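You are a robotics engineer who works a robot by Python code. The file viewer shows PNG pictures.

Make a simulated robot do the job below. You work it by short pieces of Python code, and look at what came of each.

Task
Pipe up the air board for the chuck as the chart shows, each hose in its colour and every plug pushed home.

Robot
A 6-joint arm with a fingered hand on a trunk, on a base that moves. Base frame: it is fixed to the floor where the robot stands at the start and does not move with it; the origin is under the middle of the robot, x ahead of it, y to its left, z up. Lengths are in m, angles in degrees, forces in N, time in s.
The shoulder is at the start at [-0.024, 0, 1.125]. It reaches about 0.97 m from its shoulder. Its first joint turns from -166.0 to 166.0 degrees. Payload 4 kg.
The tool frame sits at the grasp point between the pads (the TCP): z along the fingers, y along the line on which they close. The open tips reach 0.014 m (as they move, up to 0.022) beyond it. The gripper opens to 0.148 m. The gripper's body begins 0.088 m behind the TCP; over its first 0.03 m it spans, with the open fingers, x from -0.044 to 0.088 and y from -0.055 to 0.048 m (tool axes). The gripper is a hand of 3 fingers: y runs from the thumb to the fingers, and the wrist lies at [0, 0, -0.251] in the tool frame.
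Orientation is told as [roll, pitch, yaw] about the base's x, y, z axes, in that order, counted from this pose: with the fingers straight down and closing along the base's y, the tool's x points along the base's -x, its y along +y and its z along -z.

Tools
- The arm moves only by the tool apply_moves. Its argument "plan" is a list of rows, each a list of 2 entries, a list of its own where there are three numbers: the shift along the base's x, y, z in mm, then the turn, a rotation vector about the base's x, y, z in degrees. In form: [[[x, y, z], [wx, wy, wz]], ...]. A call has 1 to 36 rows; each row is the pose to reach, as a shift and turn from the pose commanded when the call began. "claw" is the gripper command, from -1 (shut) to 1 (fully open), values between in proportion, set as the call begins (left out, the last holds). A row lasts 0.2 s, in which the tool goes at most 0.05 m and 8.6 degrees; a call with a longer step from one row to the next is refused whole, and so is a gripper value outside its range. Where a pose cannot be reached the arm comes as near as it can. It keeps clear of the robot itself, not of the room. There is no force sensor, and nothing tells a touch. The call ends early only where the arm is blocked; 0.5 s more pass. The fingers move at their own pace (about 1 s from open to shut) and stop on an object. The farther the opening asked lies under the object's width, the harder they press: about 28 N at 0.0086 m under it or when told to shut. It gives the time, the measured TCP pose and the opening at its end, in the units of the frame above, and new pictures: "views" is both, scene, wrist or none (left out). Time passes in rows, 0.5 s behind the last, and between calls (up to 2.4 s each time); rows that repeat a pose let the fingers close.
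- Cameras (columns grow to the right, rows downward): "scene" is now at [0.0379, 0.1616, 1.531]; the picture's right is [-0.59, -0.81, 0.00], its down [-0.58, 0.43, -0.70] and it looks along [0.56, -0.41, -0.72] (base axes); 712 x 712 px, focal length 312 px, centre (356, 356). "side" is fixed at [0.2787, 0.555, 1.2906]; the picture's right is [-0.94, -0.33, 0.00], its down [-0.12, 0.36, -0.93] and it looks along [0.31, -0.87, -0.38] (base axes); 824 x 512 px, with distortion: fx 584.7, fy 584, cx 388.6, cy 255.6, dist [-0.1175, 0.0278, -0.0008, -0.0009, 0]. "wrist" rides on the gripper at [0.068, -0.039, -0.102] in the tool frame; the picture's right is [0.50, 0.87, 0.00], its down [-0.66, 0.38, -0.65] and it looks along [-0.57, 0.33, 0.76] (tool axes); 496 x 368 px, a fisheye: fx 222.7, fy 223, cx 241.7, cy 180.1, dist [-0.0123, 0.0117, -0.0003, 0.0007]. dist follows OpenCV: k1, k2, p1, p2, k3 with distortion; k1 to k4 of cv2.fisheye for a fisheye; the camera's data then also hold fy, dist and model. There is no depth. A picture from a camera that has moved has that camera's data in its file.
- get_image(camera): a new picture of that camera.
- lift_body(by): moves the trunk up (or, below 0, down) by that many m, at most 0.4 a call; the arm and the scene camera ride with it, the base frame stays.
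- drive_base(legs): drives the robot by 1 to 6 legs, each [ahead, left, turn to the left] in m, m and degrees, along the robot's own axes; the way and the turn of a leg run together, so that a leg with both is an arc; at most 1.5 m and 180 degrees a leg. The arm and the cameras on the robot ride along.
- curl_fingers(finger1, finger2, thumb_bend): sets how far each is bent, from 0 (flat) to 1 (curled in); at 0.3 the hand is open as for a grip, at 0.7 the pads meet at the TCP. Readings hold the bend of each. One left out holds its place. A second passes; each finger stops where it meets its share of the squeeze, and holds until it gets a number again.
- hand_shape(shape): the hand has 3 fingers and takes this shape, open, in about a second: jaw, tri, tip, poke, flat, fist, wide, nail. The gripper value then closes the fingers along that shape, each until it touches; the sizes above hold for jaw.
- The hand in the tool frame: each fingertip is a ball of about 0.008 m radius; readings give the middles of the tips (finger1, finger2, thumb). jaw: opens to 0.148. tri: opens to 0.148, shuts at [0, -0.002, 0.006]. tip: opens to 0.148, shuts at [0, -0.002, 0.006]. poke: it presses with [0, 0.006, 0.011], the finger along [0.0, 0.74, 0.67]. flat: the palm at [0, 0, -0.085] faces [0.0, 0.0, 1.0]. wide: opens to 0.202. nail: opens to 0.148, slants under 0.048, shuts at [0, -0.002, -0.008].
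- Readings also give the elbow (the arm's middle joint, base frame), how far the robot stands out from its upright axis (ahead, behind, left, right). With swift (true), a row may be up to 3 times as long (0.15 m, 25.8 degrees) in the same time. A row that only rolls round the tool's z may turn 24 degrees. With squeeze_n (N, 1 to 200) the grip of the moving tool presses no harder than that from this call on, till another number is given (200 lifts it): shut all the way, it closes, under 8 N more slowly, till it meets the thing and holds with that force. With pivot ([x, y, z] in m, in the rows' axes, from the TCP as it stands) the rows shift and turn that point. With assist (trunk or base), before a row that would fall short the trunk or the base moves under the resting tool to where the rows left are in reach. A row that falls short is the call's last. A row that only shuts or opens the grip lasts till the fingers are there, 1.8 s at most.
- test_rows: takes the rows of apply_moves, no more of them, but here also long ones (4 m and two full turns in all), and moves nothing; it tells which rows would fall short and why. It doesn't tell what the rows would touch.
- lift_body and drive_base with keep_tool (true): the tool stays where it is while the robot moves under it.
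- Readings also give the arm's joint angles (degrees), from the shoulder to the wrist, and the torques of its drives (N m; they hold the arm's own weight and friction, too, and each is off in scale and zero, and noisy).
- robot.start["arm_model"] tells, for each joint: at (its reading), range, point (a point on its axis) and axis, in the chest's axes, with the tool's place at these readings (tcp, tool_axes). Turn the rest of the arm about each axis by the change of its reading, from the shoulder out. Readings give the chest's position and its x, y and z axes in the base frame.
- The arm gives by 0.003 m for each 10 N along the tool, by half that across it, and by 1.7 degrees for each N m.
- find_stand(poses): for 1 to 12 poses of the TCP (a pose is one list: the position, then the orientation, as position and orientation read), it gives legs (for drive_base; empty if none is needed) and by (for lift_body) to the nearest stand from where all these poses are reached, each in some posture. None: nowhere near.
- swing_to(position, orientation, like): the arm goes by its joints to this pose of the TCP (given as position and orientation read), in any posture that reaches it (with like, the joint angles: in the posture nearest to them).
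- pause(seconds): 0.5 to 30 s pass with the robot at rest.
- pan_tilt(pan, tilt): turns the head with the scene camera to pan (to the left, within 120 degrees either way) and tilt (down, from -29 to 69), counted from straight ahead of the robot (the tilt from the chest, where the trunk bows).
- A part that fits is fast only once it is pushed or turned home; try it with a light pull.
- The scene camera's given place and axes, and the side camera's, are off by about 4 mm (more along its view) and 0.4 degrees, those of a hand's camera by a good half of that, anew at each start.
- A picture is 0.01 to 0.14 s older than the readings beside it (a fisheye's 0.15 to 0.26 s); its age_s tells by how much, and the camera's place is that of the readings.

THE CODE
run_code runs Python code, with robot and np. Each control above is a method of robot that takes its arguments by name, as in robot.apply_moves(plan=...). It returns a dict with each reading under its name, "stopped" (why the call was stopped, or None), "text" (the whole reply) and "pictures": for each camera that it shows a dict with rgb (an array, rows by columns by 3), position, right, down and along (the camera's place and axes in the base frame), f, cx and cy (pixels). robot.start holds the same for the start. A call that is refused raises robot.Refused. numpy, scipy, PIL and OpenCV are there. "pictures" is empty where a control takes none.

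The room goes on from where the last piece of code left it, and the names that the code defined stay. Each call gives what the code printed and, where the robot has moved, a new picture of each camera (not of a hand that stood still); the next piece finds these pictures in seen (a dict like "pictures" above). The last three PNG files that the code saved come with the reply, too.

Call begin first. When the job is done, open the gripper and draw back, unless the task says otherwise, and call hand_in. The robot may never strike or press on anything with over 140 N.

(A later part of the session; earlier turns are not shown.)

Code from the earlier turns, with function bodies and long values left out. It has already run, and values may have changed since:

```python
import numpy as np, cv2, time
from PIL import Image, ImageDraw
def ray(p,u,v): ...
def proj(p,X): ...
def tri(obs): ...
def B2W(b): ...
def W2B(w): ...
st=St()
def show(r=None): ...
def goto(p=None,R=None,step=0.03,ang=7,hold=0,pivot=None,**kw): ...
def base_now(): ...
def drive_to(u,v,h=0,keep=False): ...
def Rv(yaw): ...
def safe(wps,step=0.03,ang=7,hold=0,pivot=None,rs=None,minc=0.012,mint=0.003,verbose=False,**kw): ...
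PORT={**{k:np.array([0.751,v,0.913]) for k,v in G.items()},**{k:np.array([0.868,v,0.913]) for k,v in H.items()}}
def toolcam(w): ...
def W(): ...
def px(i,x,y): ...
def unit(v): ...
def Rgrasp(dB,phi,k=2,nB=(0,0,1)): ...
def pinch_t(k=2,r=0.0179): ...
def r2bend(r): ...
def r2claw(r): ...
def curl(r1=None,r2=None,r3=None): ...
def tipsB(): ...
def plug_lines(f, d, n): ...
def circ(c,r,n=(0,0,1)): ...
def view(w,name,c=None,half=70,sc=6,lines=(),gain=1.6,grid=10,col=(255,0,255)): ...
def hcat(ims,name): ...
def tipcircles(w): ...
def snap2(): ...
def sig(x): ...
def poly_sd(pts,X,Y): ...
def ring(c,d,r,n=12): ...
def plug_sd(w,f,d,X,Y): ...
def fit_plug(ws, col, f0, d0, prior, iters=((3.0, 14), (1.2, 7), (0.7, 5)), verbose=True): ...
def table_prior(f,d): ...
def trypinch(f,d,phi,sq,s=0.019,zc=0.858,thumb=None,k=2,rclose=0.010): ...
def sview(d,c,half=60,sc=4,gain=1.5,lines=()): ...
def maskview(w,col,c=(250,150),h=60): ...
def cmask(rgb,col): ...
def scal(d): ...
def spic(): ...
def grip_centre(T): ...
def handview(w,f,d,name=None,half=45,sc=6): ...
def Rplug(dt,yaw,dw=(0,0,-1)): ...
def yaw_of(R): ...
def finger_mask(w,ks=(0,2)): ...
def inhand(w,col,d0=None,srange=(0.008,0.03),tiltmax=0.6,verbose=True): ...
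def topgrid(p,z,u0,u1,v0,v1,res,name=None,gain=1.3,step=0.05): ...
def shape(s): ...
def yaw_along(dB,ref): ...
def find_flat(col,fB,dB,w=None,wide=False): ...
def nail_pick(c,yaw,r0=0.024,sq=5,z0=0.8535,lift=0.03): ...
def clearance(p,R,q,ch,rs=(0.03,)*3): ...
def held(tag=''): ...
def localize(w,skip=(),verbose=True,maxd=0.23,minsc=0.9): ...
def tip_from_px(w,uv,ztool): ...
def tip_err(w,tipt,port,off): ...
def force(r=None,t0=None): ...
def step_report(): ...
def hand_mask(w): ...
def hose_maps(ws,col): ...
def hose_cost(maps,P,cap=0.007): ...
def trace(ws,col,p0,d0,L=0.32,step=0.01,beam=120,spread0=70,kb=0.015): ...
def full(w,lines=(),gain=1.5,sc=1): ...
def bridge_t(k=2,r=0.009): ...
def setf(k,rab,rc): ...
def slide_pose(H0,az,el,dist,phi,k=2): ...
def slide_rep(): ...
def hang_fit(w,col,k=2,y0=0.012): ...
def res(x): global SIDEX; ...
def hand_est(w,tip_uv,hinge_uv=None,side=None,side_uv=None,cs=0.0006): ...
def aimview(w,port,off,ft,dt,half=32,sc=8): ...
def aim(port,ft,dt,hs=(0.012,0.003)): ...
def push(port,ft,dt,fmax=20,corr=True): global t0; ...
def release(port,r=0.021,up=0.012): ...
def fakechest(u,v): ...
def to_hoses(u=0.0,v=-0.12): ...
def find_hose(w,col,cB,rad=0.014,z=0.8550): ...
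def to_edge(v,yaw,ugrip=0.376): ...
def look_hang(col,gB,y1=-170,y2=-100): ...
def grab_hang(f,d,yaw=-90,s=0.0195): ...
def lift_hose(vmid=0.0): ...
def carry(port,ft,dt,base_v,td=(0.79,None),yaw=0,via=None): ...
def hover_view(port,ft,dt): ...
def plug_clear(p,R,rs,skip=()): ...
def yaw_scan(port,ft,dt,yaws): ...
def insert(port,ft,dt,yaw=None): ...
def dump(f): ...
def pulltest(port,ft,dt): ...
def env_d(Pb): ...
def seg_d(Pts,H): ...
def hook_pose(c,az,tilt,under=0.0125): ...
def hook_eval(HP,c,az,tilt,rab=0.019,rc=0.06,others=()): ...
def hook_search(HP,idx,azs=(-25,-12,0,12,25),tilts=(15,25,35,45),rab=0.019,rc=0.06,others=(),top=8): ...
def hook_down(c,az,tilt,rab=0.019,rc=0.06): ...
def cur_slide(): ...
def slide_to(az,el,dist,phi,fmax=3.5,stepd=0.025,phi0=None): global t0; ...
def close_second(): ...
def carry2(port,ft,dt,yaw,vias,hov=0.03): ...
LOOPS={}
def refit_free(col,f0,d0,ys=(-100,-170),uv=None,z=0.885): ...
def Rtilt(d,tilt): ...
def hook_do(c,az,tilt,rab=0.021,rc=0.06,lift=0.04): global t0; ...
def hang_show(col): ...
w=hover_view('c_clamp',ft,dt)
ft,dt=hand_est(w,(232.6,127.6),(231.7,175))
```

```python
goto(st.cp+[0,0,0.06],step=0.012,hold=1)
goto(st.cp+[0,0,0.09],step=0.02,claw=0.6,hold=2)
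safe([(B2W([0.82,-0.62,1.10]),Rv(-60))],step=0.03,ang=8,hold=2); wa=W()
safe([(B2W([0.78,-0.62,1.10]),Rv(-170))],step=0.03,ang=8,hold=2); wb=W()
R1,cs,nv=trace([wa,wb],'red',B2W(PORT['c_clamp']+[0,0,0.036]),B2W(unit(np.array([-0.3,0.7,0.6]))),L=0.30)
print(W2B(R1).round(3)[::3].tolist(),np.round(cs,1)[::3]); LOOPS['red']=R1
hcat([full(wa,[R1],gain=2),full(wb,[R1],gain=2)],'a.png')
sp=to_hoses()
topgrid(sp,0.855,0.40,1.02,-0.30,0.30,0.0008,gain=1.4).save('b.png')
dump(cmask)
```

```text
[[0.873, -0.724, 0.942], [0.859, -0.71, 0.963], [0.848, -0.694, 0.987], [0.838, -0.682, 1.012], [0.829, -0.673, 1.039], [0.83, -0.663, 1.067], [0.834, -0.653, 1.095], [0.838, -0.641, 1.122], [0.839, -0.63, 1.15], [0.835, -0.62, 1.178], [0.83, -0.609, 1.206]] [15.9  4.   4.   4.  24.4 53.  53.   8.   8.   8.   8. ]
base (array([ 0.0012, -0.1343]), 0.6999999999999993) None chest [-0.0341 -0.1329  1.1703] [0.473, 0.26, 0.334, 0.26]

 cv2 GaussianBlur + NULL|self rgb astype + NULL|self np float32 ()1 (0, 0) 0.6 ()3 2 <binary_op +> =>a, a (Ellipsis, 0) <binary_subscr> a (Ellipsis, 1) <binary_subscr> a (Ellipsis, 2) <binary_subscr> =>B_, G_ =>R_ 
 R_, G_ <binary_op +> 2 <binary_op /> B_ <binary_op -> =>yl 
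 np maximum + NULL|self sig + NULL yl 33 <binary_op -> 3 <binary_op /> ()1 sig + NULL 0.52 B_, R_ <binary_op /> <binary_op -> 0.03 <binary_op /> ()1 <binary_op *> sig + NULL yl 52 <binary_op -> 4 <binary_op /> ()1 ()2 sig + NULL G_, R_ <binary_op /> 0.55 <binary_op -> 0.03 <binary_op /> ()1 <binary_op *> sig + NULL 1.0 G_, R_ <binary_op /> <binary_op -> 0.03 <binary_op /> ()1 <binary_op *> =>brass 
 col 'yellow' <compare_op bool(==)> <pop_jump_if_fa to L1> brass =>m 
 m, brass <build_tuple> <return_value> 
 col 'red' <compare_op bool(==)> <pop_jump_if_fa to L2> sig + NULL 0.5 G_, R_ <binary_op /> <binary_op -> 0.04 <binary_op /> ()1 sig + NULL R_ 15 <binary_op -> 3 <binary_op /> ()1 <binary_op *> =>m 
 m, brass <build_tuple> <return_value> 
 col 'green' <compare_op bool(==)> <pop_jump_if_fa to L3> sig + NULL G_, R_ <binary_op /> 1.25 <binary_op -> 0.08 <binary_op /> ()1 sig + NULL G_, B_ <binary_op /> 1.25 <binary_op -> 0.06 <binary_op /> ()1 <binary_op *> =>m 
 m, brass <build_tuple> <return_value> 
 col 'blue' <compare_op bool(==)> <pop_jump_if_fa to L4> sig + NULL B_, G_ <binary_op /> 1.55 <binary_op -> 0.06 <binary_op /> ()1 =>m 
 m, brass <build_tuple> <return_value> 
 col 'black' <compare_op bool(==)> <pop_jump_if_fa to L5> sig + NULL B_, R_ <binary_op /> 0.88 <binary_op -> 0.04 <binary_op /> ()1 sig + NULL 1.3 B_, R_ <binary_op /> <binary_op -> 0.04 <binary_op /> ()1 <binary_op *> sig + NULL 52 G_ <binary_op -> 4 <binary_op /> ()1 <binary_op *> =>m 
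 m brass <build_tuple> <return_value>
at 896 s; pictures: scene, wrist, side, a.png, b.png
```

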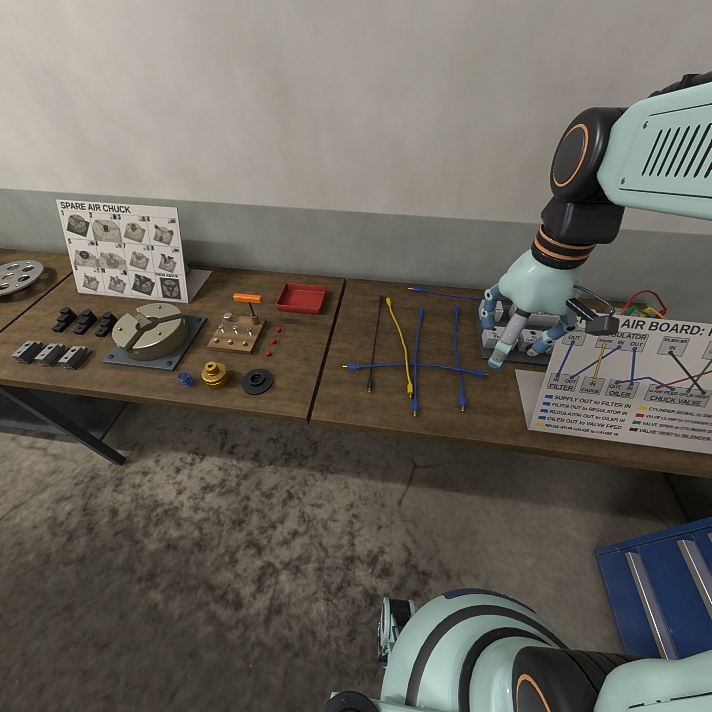

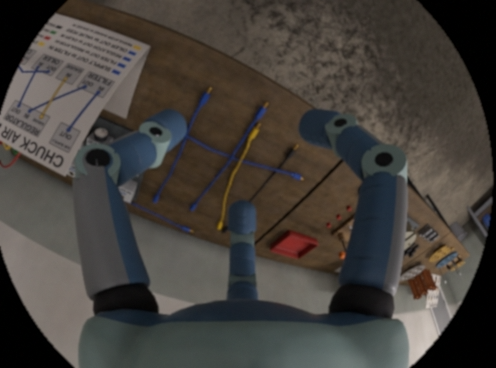

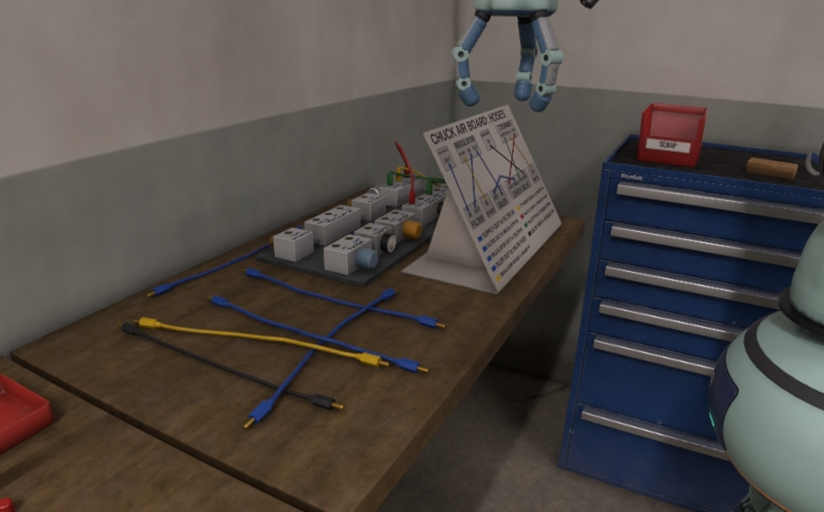

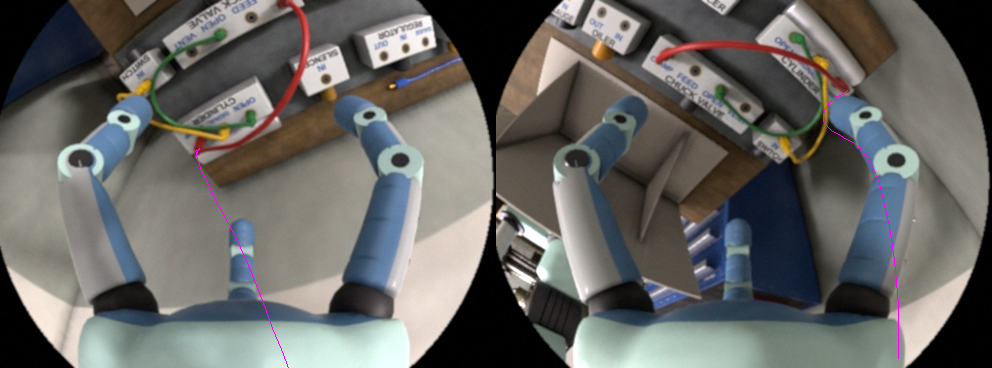

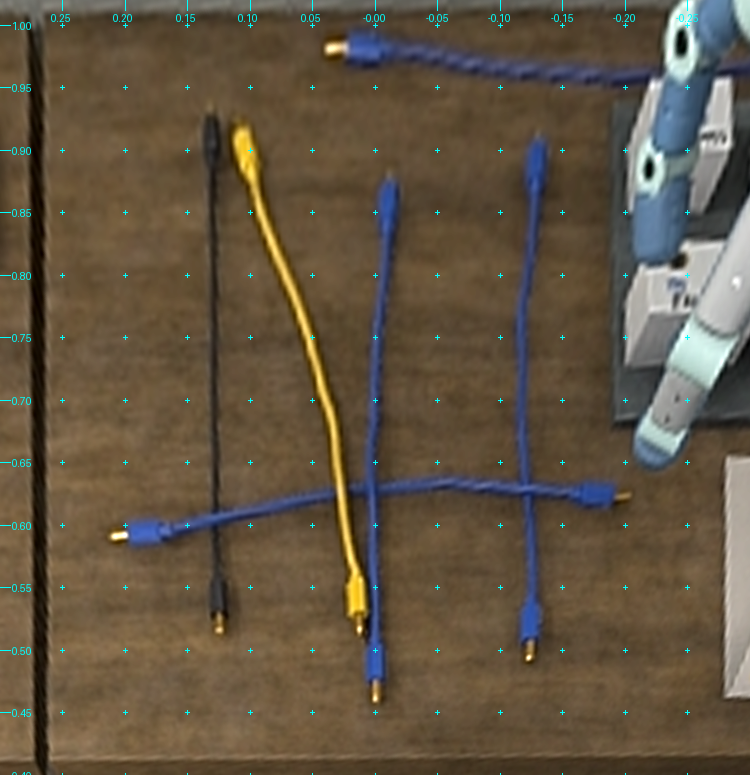

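```python
def tri_px(pairs):
    out=[]
    for (ua,va),(ub,vb) in pairs:
        out.append(tri([(wa,ua,va),(wb,ub,vb)]))
    return out
R1,cs,nv=trace([wb,wa],'red',B2W(PORT['c_clamp']+[-0.003,0.008,0.042]),B2W(unit(np.array([-0.25,0.85,0.45]))),L=0.29,spread0=20,kb=0.05)
print(W2B(R1).round(3)[::3].tolist(),np.round(cs,1)[::3]); LOOPS['red']=R1
im1=hcat([full(wa,[R1],gain=2),full(wb,[R1],gain=2)],'b.png')
safe([(B2W([0.50,0.08,1.10]),Rv(-100)),(B2W([0.57,0.123,0.93]),Rv(-180)),(B2W([0.57,0.123,0.895]),Rv(-180))],ang=8,hold=1,rs=[0.05]*3)
shape('nail'); goto(claw=0.2,hold=3)
w=W()
out=find_flat('black',(0.526,0.121),(-1,-0.03),w); f,d=out[0],out[1]
hc,hd=find_hose(w,'black',W2B(f-d*0.052))
bc,bd=find_hose(w,'blue',[0.607,0.11,0.856])
print(W2B(f),W2B(d),W2B(hc),W2B(hd),yaw_along(W2B(hd),-190))
hcat([st.pv,full(w,[circ(hc,0.004),circ(bc,0.004)])],'a.png')
```

```text
[[0.87, -0.716, 0.948], [0.865, -0.693, 0.966], [0.862, -0.669, 0.985], [0.857, -0.645, 1.002], [0.848, -0.621, 1.016], [0.835, -0.595, 1.025], [0.818, -0.571, 1.026], [0.797, -0.55, 1.022], [0.776, -0.536, 1.006], [0.762, -0.53, 0.98]] [ 7.3  8.3 10.8  7.5  7.3  5.4  1.1  4.5  1.1  4.2]
flat plug [0.5222 0.1178 0.8562] [-0.9987 -0.0508 -0.0029] e 0.23
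hose [0.5759 0.1202 0.855 ] [-0.9892 -0.1464  0.    ] width 3.6
hose [0.6018 0.1088 0.855 ] [-0.293   0.9561  0.    ] width 6.9
[0.5222 0.1178 0.8562] [-0.9987 -0.0508 -0.0029] [0.5759 0.1202 0.855 ] [-0.9892 -0.1464  0.    ] -171.579114957592
at 906 s; pictures: scene, wrist, side, b.png, a.png
```

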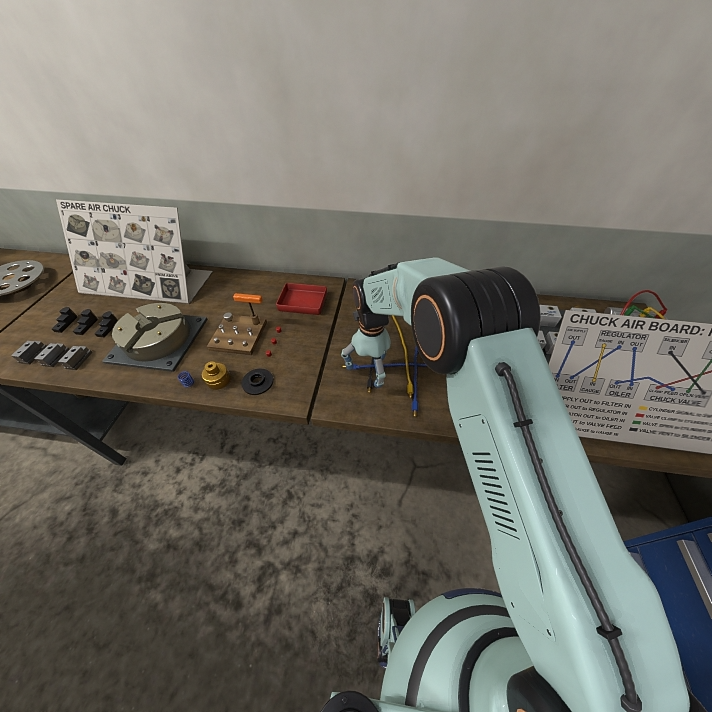

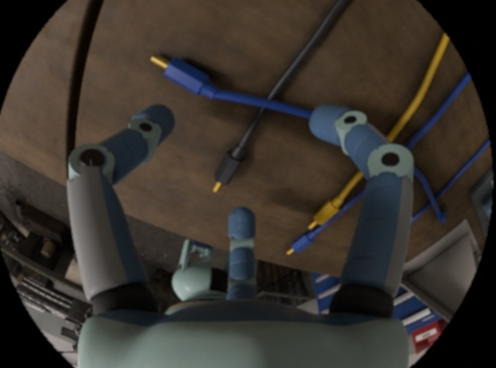

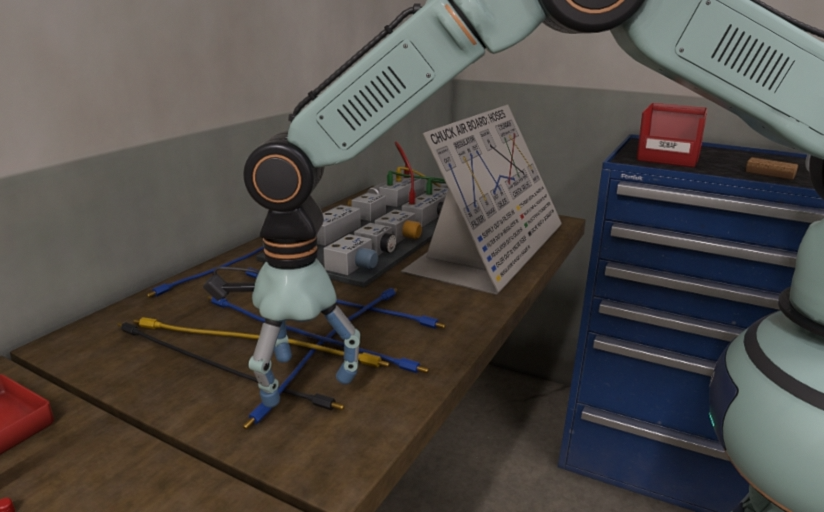

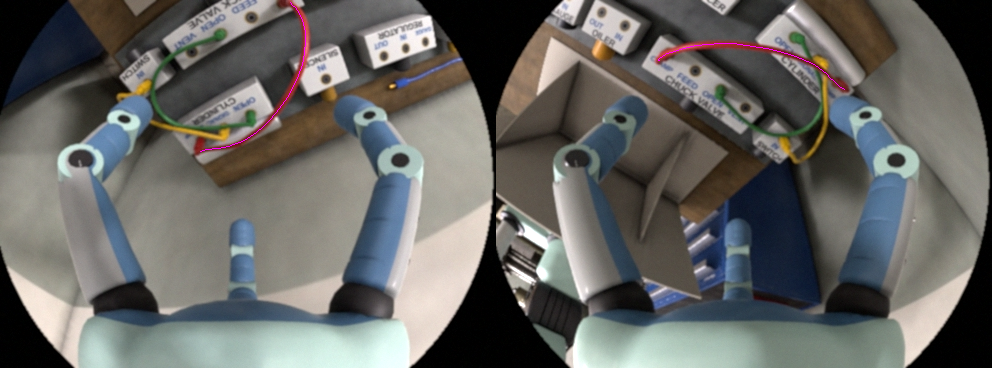

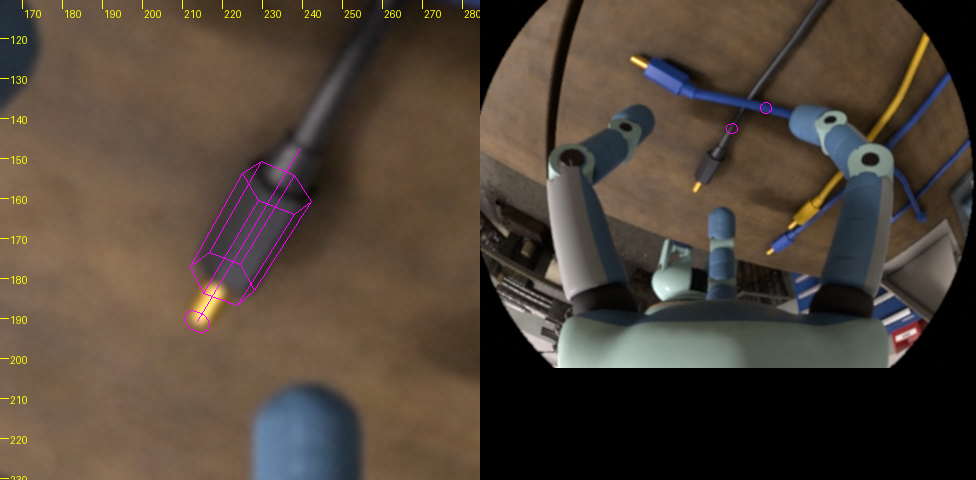

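```python
hc=B2W([0.5725,0.1200,0.855])
nail_pick(hc,-177,r0=0.020,z0=0.854,lift=0.025); show()
```

```text
down dz -0.6 [0.862  0.8616 0.8605] [ 0.14 -0.37  0.    0.31 -0.01  0.01 -0.02]
shut [[0.0069, 0.0036, -0.0062], [-0.004, 0.0047, -0.0069], [0.0002, -0.0113, -0.0058]] 0.0002
lift [[0.0069, 0.0036, -0.0062], [-0.004, 0.0047, -0.0069], [0.0002, -0.0113, -0.0058]] 0.0002
t 911.1 B [0.5722 0.1173 0.8786] ori [0.0, -0.1, 173.1] open 0.0002 bend [0.74, 0.75, 0.62] q [-22.9, 55.8, 0.0, 71.1, -2.1, 49.4, 111.6] stop None
at 911 s; pictures: scene, wrist, side
```

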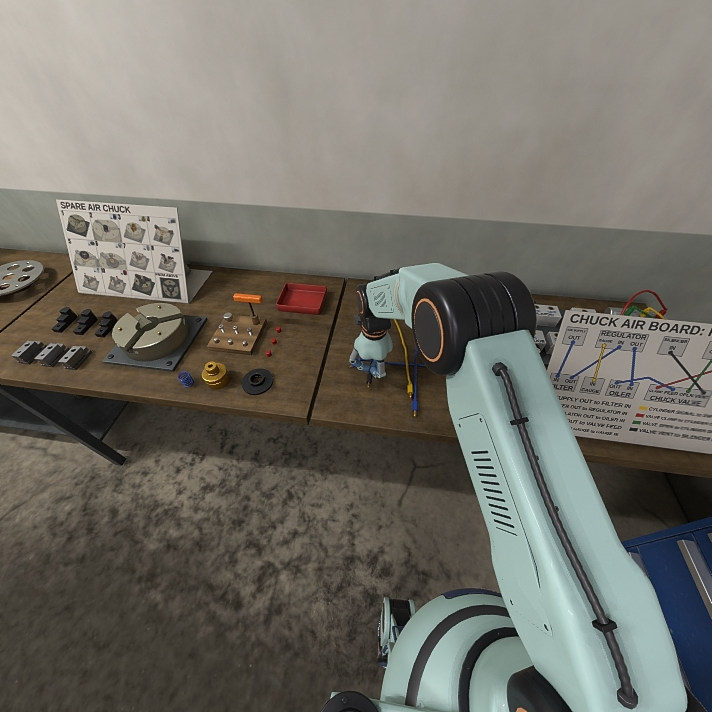

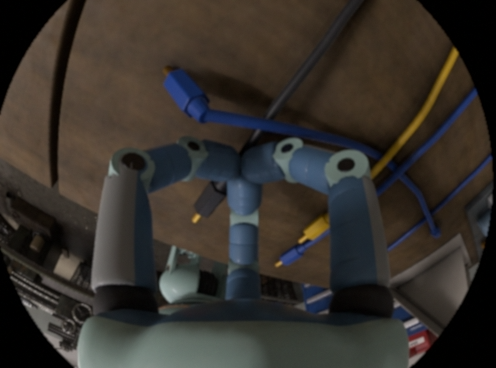

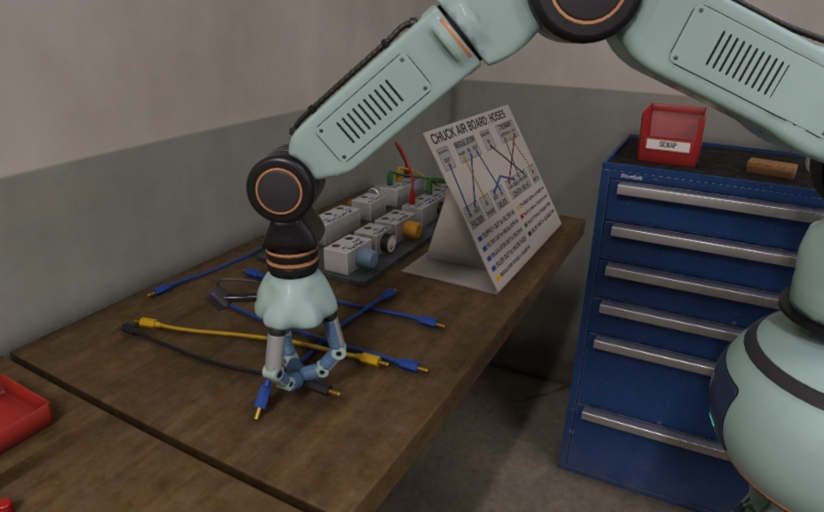

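```python
goto(st.cp+[0,0,0.06],step=0.01,hold=1); s1=spic()
to_edge(0.125,-180)
shape('jaw')
safe([(B2W([0.37,0.125,0.885]),Rv(-100))],hold=3,rs=[0.082]*3)
hcat([Image.fromarray(s1['rgb']),Image.fromarray(spic()['rgb'])],'a.png')
```

```text
at edge opening 0.0002
at 924 s; pictures: scene, wrist, side, a.png
```

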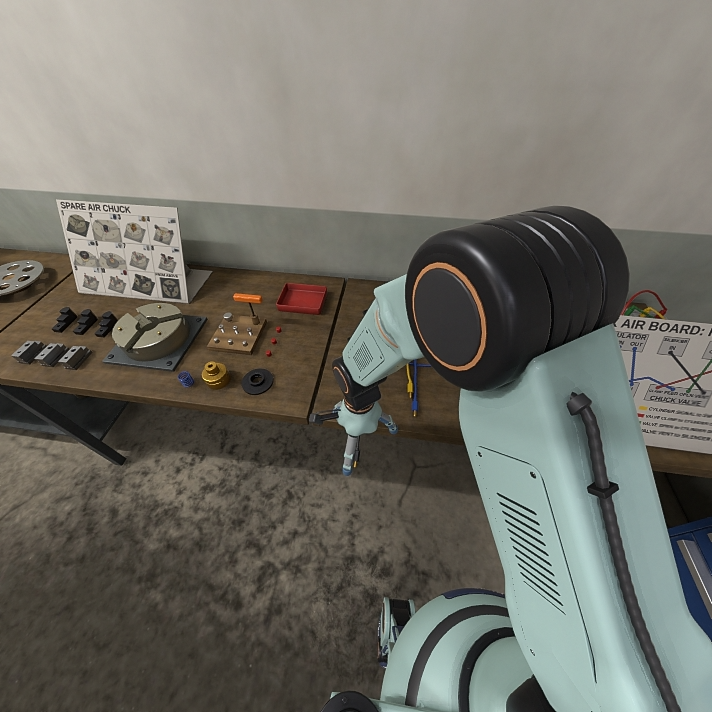

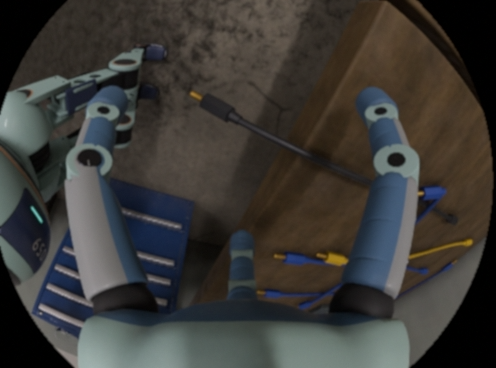

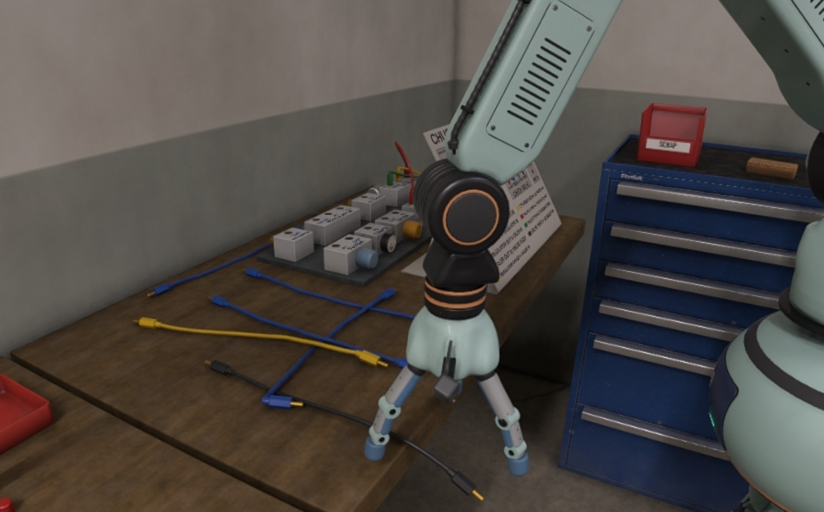

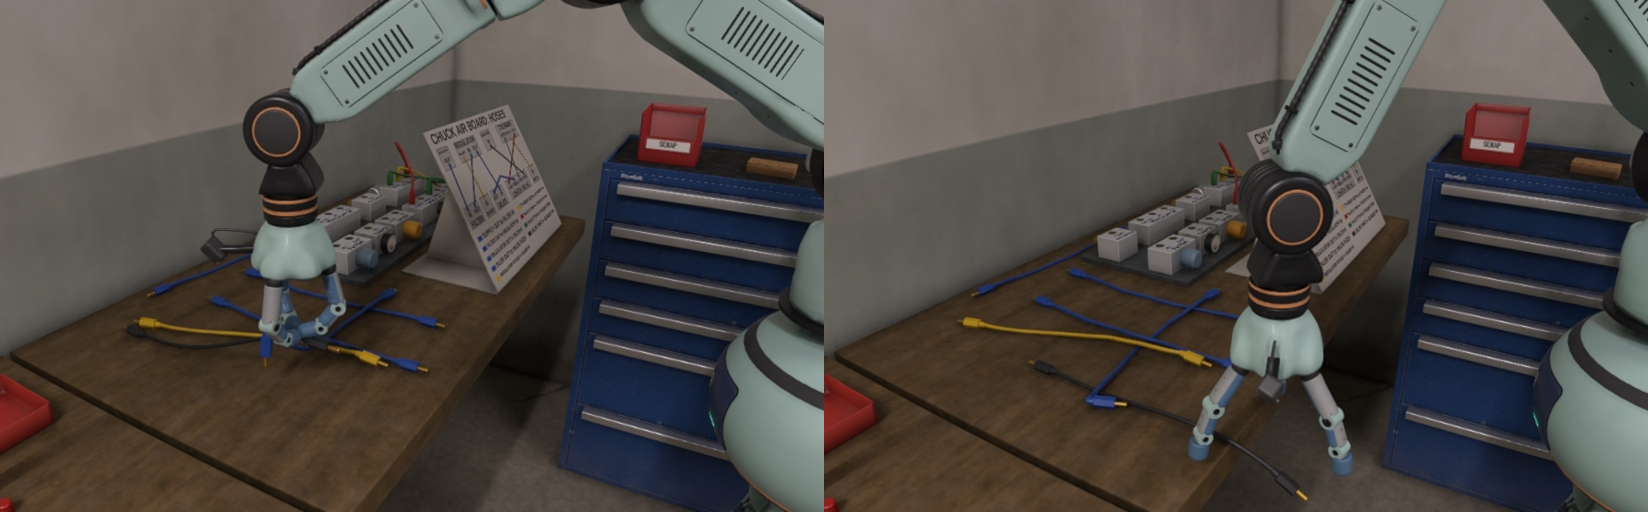

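```python
f,d=refit_free('black',B2W([0.336,0.124,0.818]),B2W(unit(np.array([-0.85,0,-0.52]))),ys=(-170,-100))
```

```text
plug [0.3355 0.1259 0.811 ] [-0.759  -0.0803 -0.6461] 0.20427323960547897
at 931 s; pictures: scene, wrist, side, a.png
```

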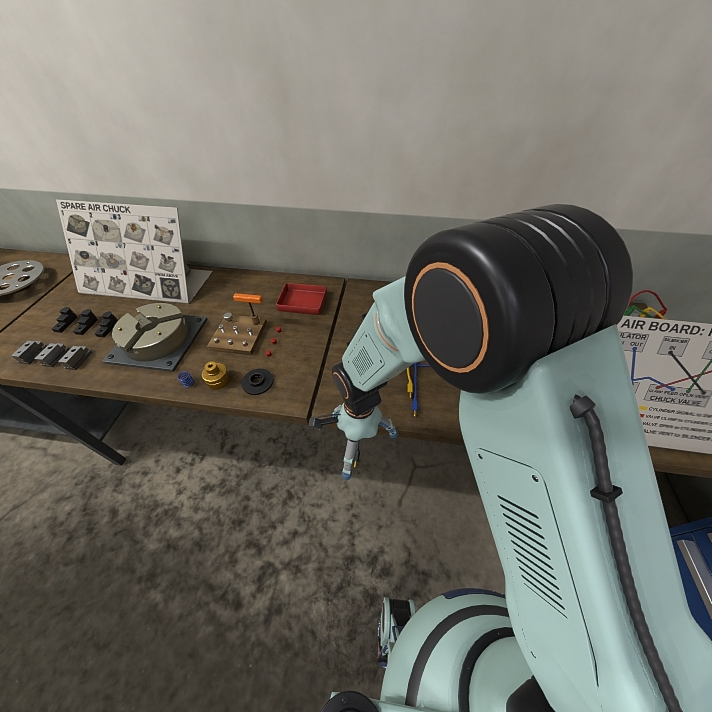

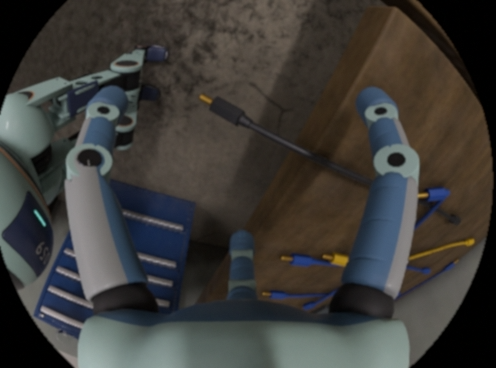

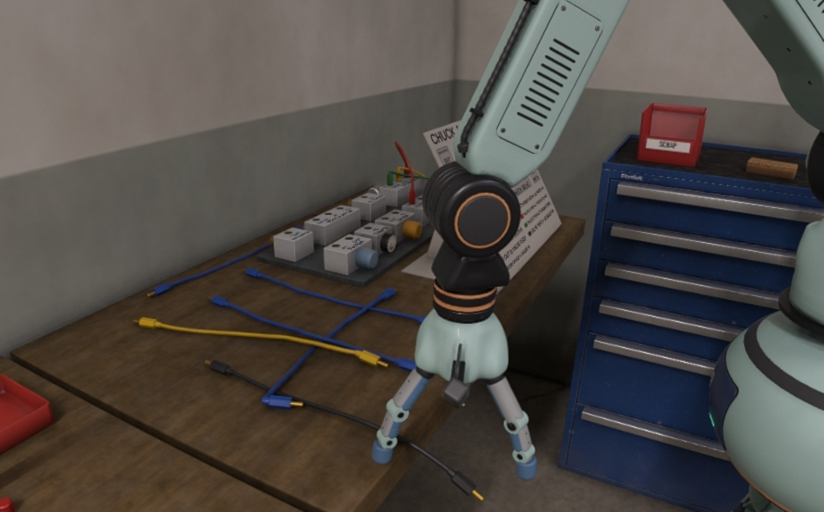

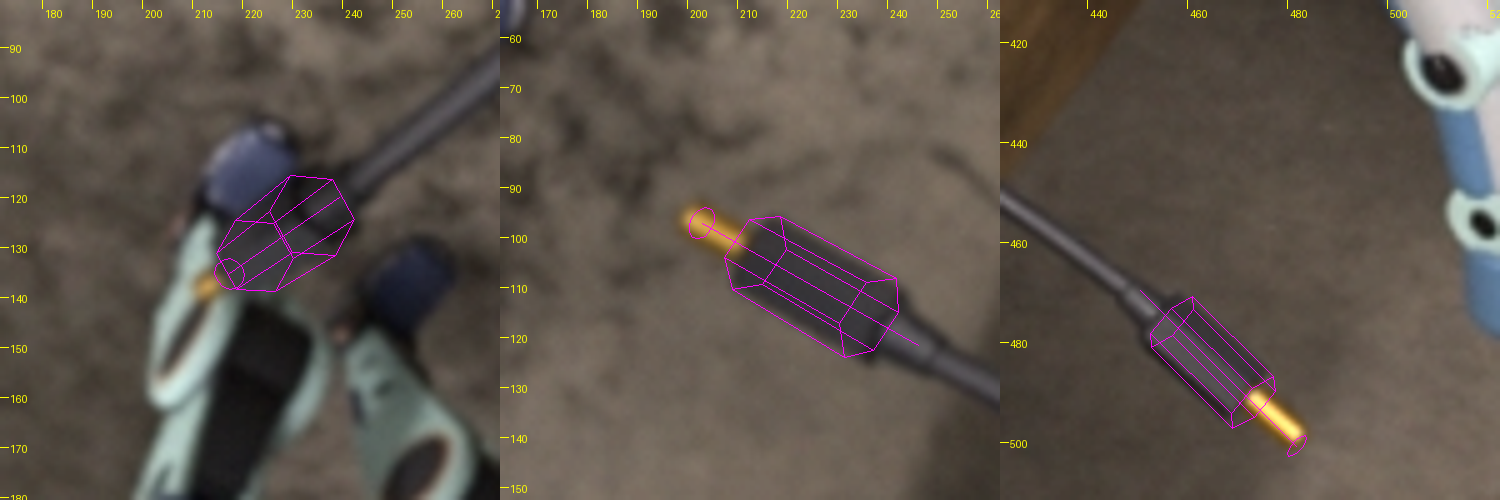

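```python
def tri2(obs):
    A=np.zeros((3,3)); b=np.zeros(3)
    for w_,(u_,v_) in obs:
        r_=ray(w_,u_,v_); r_=unit(r_ if np.ndim(r_)==1 else r_[1]); o_=np.array(w_['position']); M=np.eye(3)-np.outer(r_,r_); A+=M; b+=M@o_
    X=np.linalg.solve(A,b); return X,[np.round(proj(w_,X)-uv,1).tolist() for w_,uv in obs]
w1,w2=st.hv
T,e1=tri2([(w1,(213,137.5)),(w2,(201,96))]); Hn,e2=tri2([(w1,(240.5,119.5)),(w2,(249,121.5))])
print(W2B(T),e1,W2B(Hn),e2,np.linalg.norm(T-Hn))
d=unit(T-Hn); f=T-d*0.0125; print(W2B(f),W2B(d))
def tilt_approach(f,d,tilt=40):
    R=Rtilt(d,tilt); c=f-d*0.0195
    p=c-R@np.array([0,-0.002,0.005])
    safe([(p+[0,0,0.07],R)],claw=r2claw(0.023),hold=3,rs=[0.06]*3,squeeze_n=8)
    safe([(p+B2W([-0.004,0,0.02]),R),(p,R)],step=0.006,hold=2,rs=[0.023]*3,mint=0.002)
    w0=W(); c_t=w0['tR'].T@(c-w0['tp']); print('centre in tool',(c_t*1000).round(1))
    hcat([view(w0,None,c=(242,152),half=60,sc=5,gain=1.8,lines=plug_lines(f,d,B2W([0,1,0]))),sview(spic(),st.p,50,5)],'a.png')
    return w0,c_t
w0,c_t=tilt_approach(f,d)
```

```text
[0.3234 0.128  0.8081] [[0.1, 0.2], [0.2, -0.3]] [0.3643 0.1295 0.8355] [[-0.5, -0.8], [-0.5, 0.8]] 0.049308956890389485
[0.3337 0.1284 0.8151] [-0.8311 -0.0295 -0.5554]
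centre in tool [-1.5 -0.3  4.3]
at 937 s; pictures: scene, wrist, side, a.png
```

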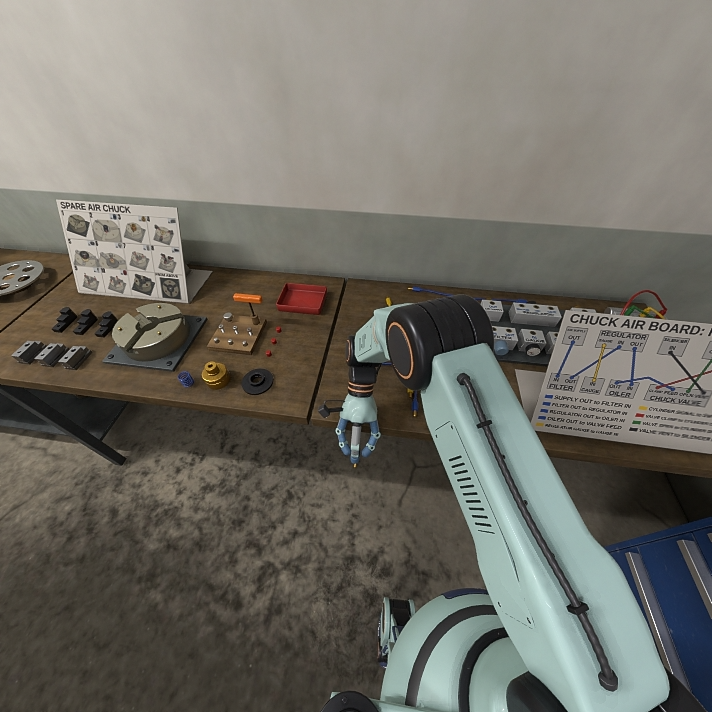

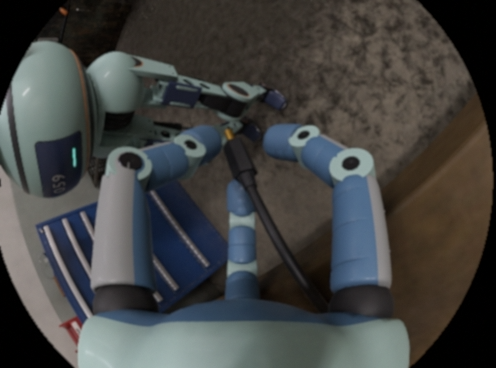

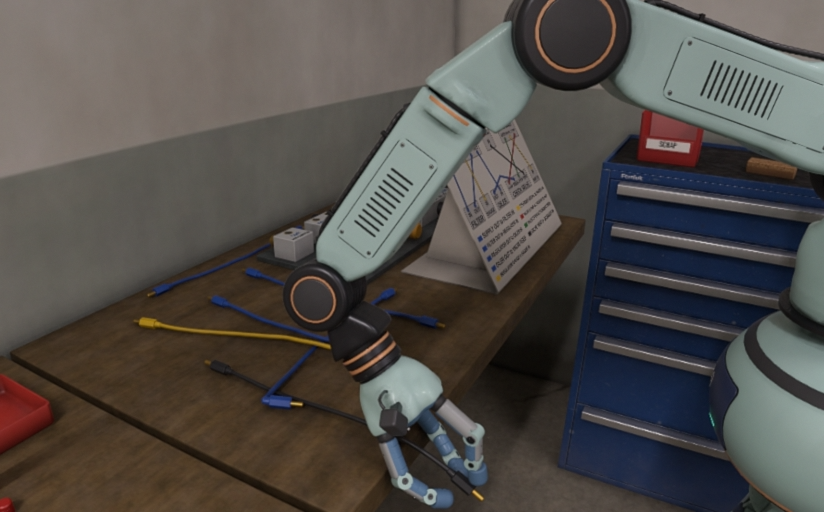

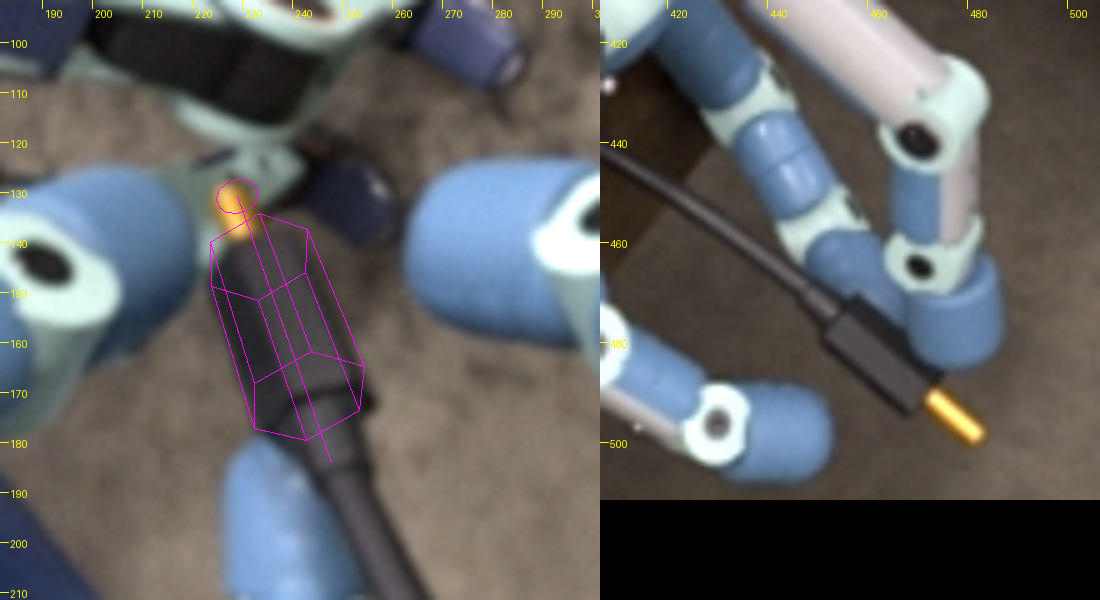

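```python
def tilt_close(c_t,d):
    goto(st.cp+st.cR@(c_t-np.array([0,-0.0005,0.0062])),step=0.004,hold=1)
    goto(claw=-1,squeeze_n=8,hold=4); held()
    goto(squeeze_n=25,hold=3); held(); w1=W()
    pB=W2B(st.cp)
    safe([(B2W([pB[0],pB[1]+0.01,pB[2]+0.05]),Rtilt(d,25)),(B2W([pB[0]+0.01,pB[1]+0.02,pB[2]+0.09]),Rv(-90))],step=0.008,ang=4,hold=2); held()
    w=W()
    hcat([view(w1,None,c=(242,156),half=45,sc=5,gain=1.8),view(w,None,c=(242,156),half=36,sc=9,gain=2,grid=5),sview(spic(),st.p,45,5)],'a.png')
    return w
w=tilt_close(c_t,d)
```

```text
held  c [-0.3 -0.8  5.7] rad 11.9 open 0.0097
held  c [-0.9  0.3  4.5] rad 11.9 open 0.0097
held  c [-0.9  1.9  4.6] rad 11.3 open 0.0102
at 944 s; pictures: scene, wrist, side, a.png
```

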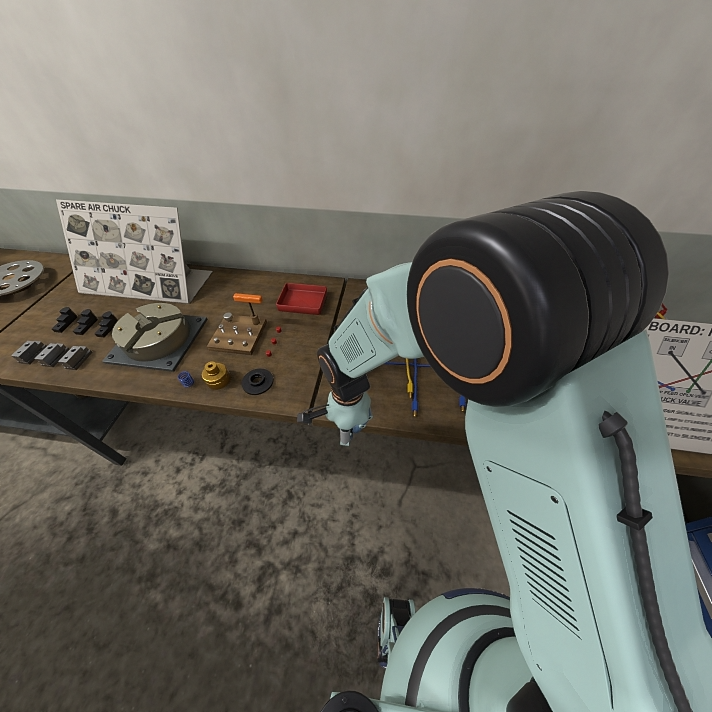

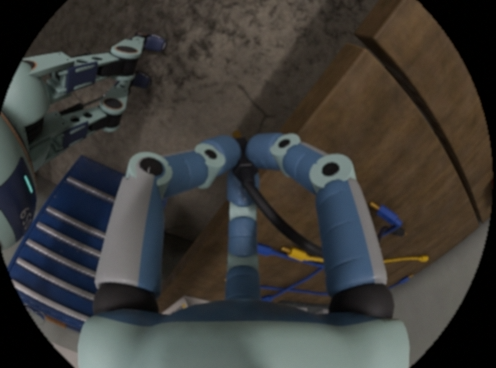

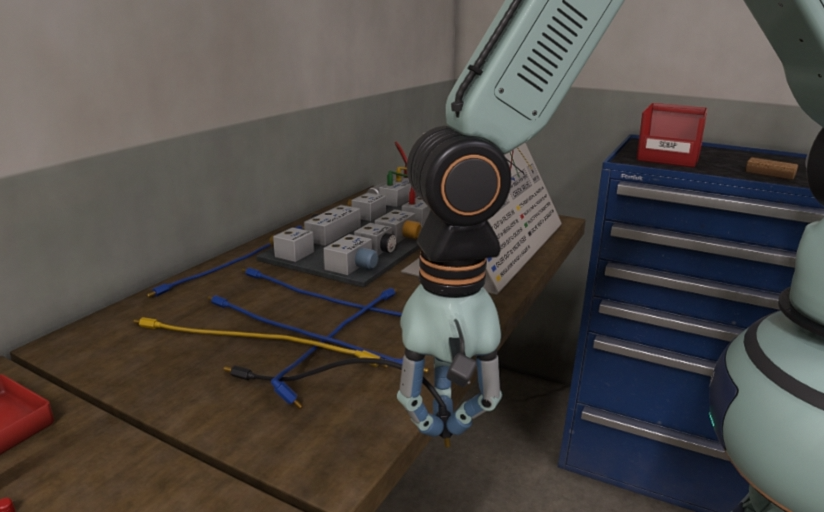

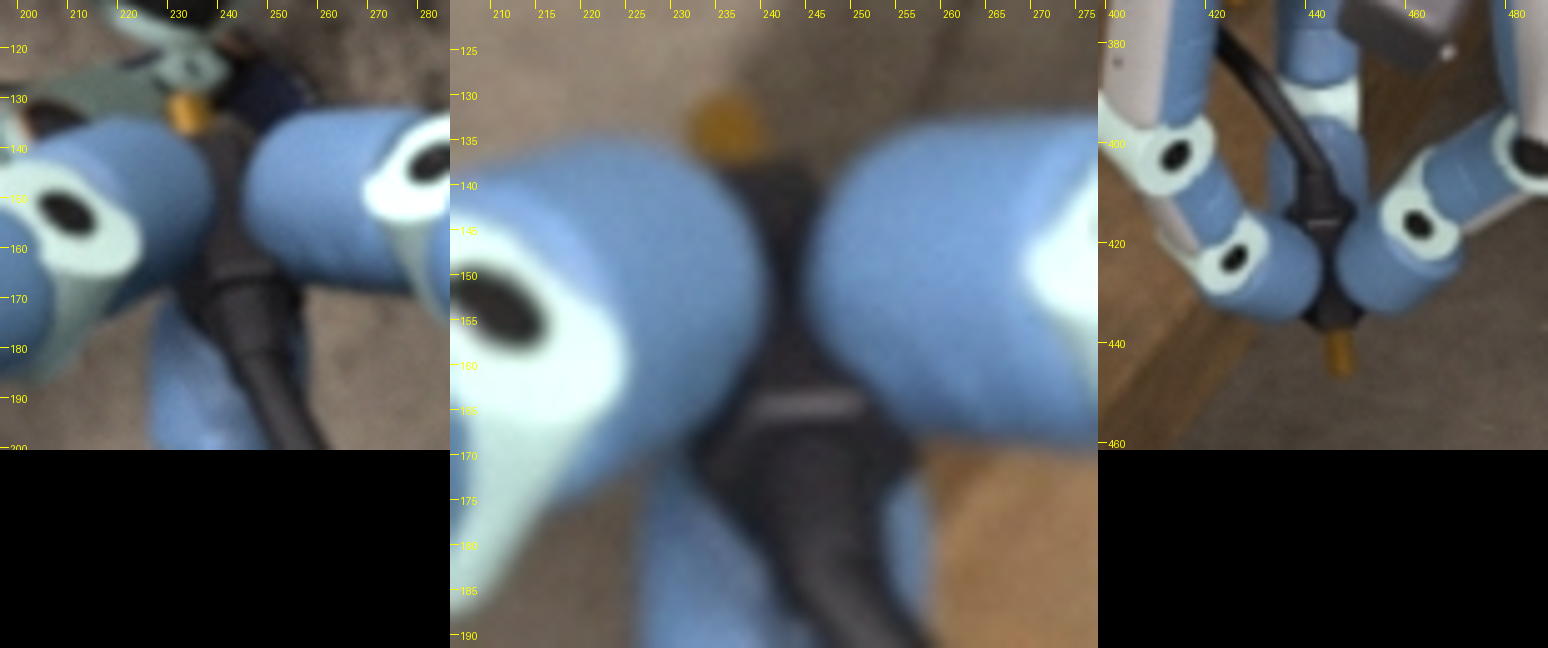

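```python
safe([(B2W([0.36,0.19,0.97]),Rv(-90)),(B2W([0.38,0.20,1.05]),Rv(-90))],step=0.01,hold=1); held()
s1=spic()
safe([(B2W([0.42,0.18,1.17]),Rv(-90))],step=0.012,hold=3); held(); s2=spic()
hcat([Image.fromarray(s1['rgb']),Image.fromarray(s2['rgb'])],'a.png')
```

```text
held  c [-0.5  0.7  5.1] rad 10.9 open 0.0105
held  c [-0.5 -0.1  4.8] rad 11.3 open 0.0106
at 954 s; pictures: scene, wrist, side, a.png
```

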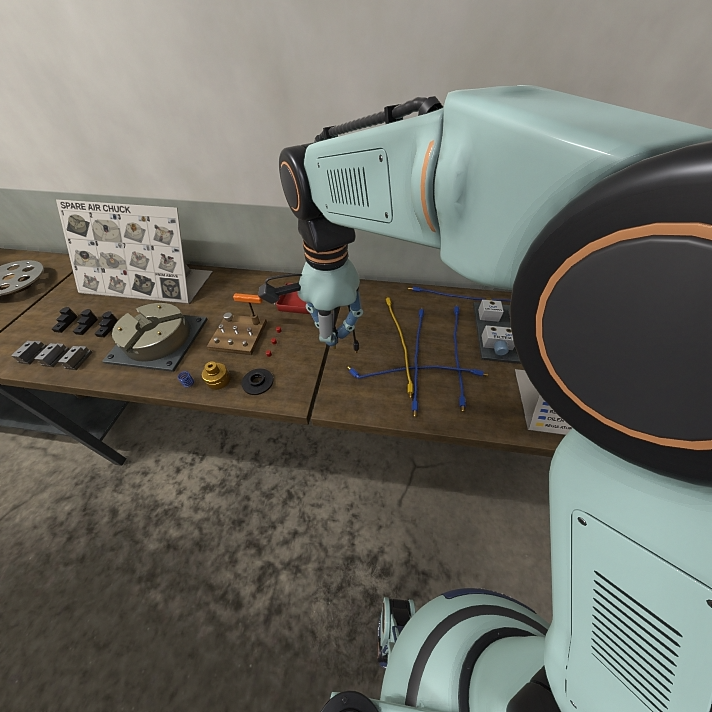

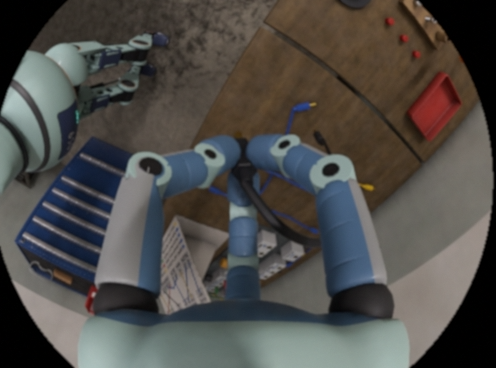

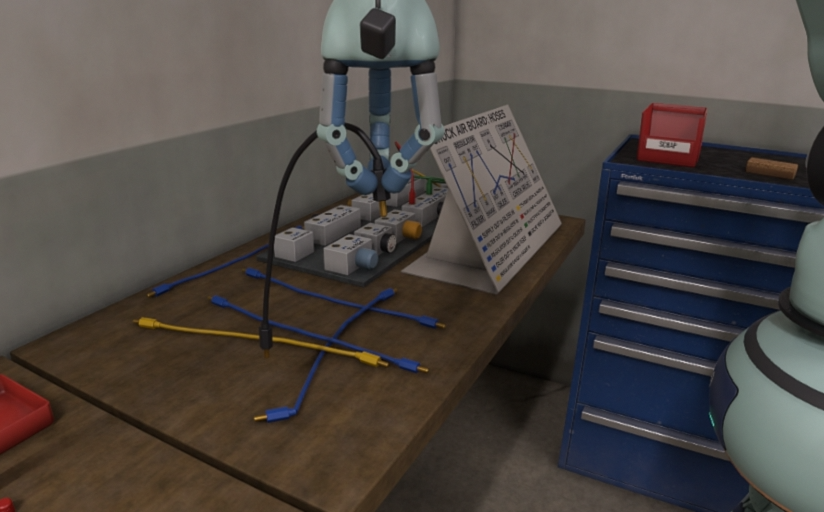

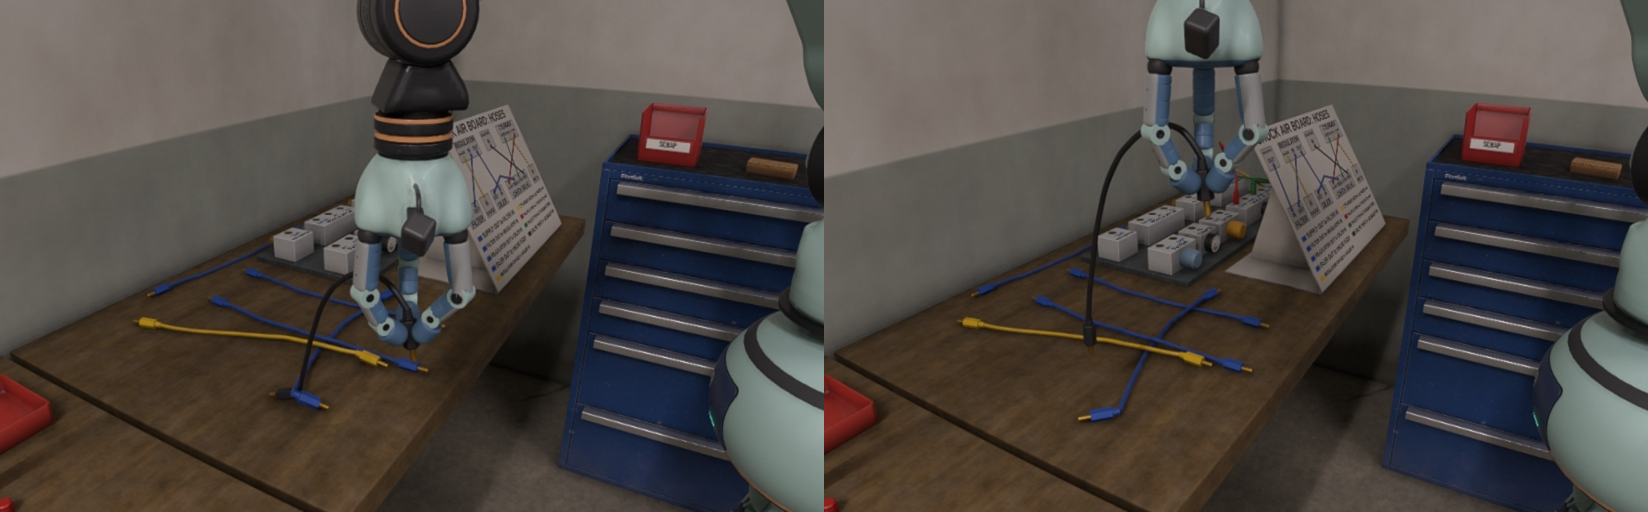

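```python
safe([(B2W([0.46,0.08,1.22]),Rv(-50)),(B2W([0.47,0.0,1.24]),Rv(0))],step=0.015,ang=4,hold=2); held()
drive_to(0.272,-0.15,0); held()
b,_=base_now()
safe([(B2W([0.795,b[1]-0.03,1.22]),Rv(0))],step=0.012,hold=1)
drive_to(0.272,-0.42,0); held()
safe([(B2W([0.80,-0.385,1.11]),Rv(0))],step=0.01,hold=10)
w=W(); view(w,'a.png',c=(242,156),half=36,sc=9,gain=2.2,grid=5); show()
```

```text
held  c [-0.7  0.3  4.7] rad 11.2 open 0.0102
base (array([ 0.2759, -0.1478]), 1.0999999999999996) None chest [ 0.2416 -0.1486  1.1704] [0.522, 0.26, 0.334, 0.26]
held  c [-0.7  0.3  4.7] rad 11.2 open 0.0103
base (array([ 0.2766, -0.4123]), 1.4000000000000004) None chest [ 0.2374 -0.4151  1.1706] [0.57, 0.26, 0.334, 0.26]
held  c [-0.7  0.3  4.7] rad 11.2 open 0.0102
t 975.8 B [ 0.8002 -0.3847  1.1108] ori [0.0, -0.1, -9.9] open 0.0102 bend [0.69, 0.68, 0.67] q [-1.8, 23.7, 0.0, 88.8, -0.1, 63.4, -86.9] stop None
at 976 s; pictures: scene, wrist, side, a.png
```

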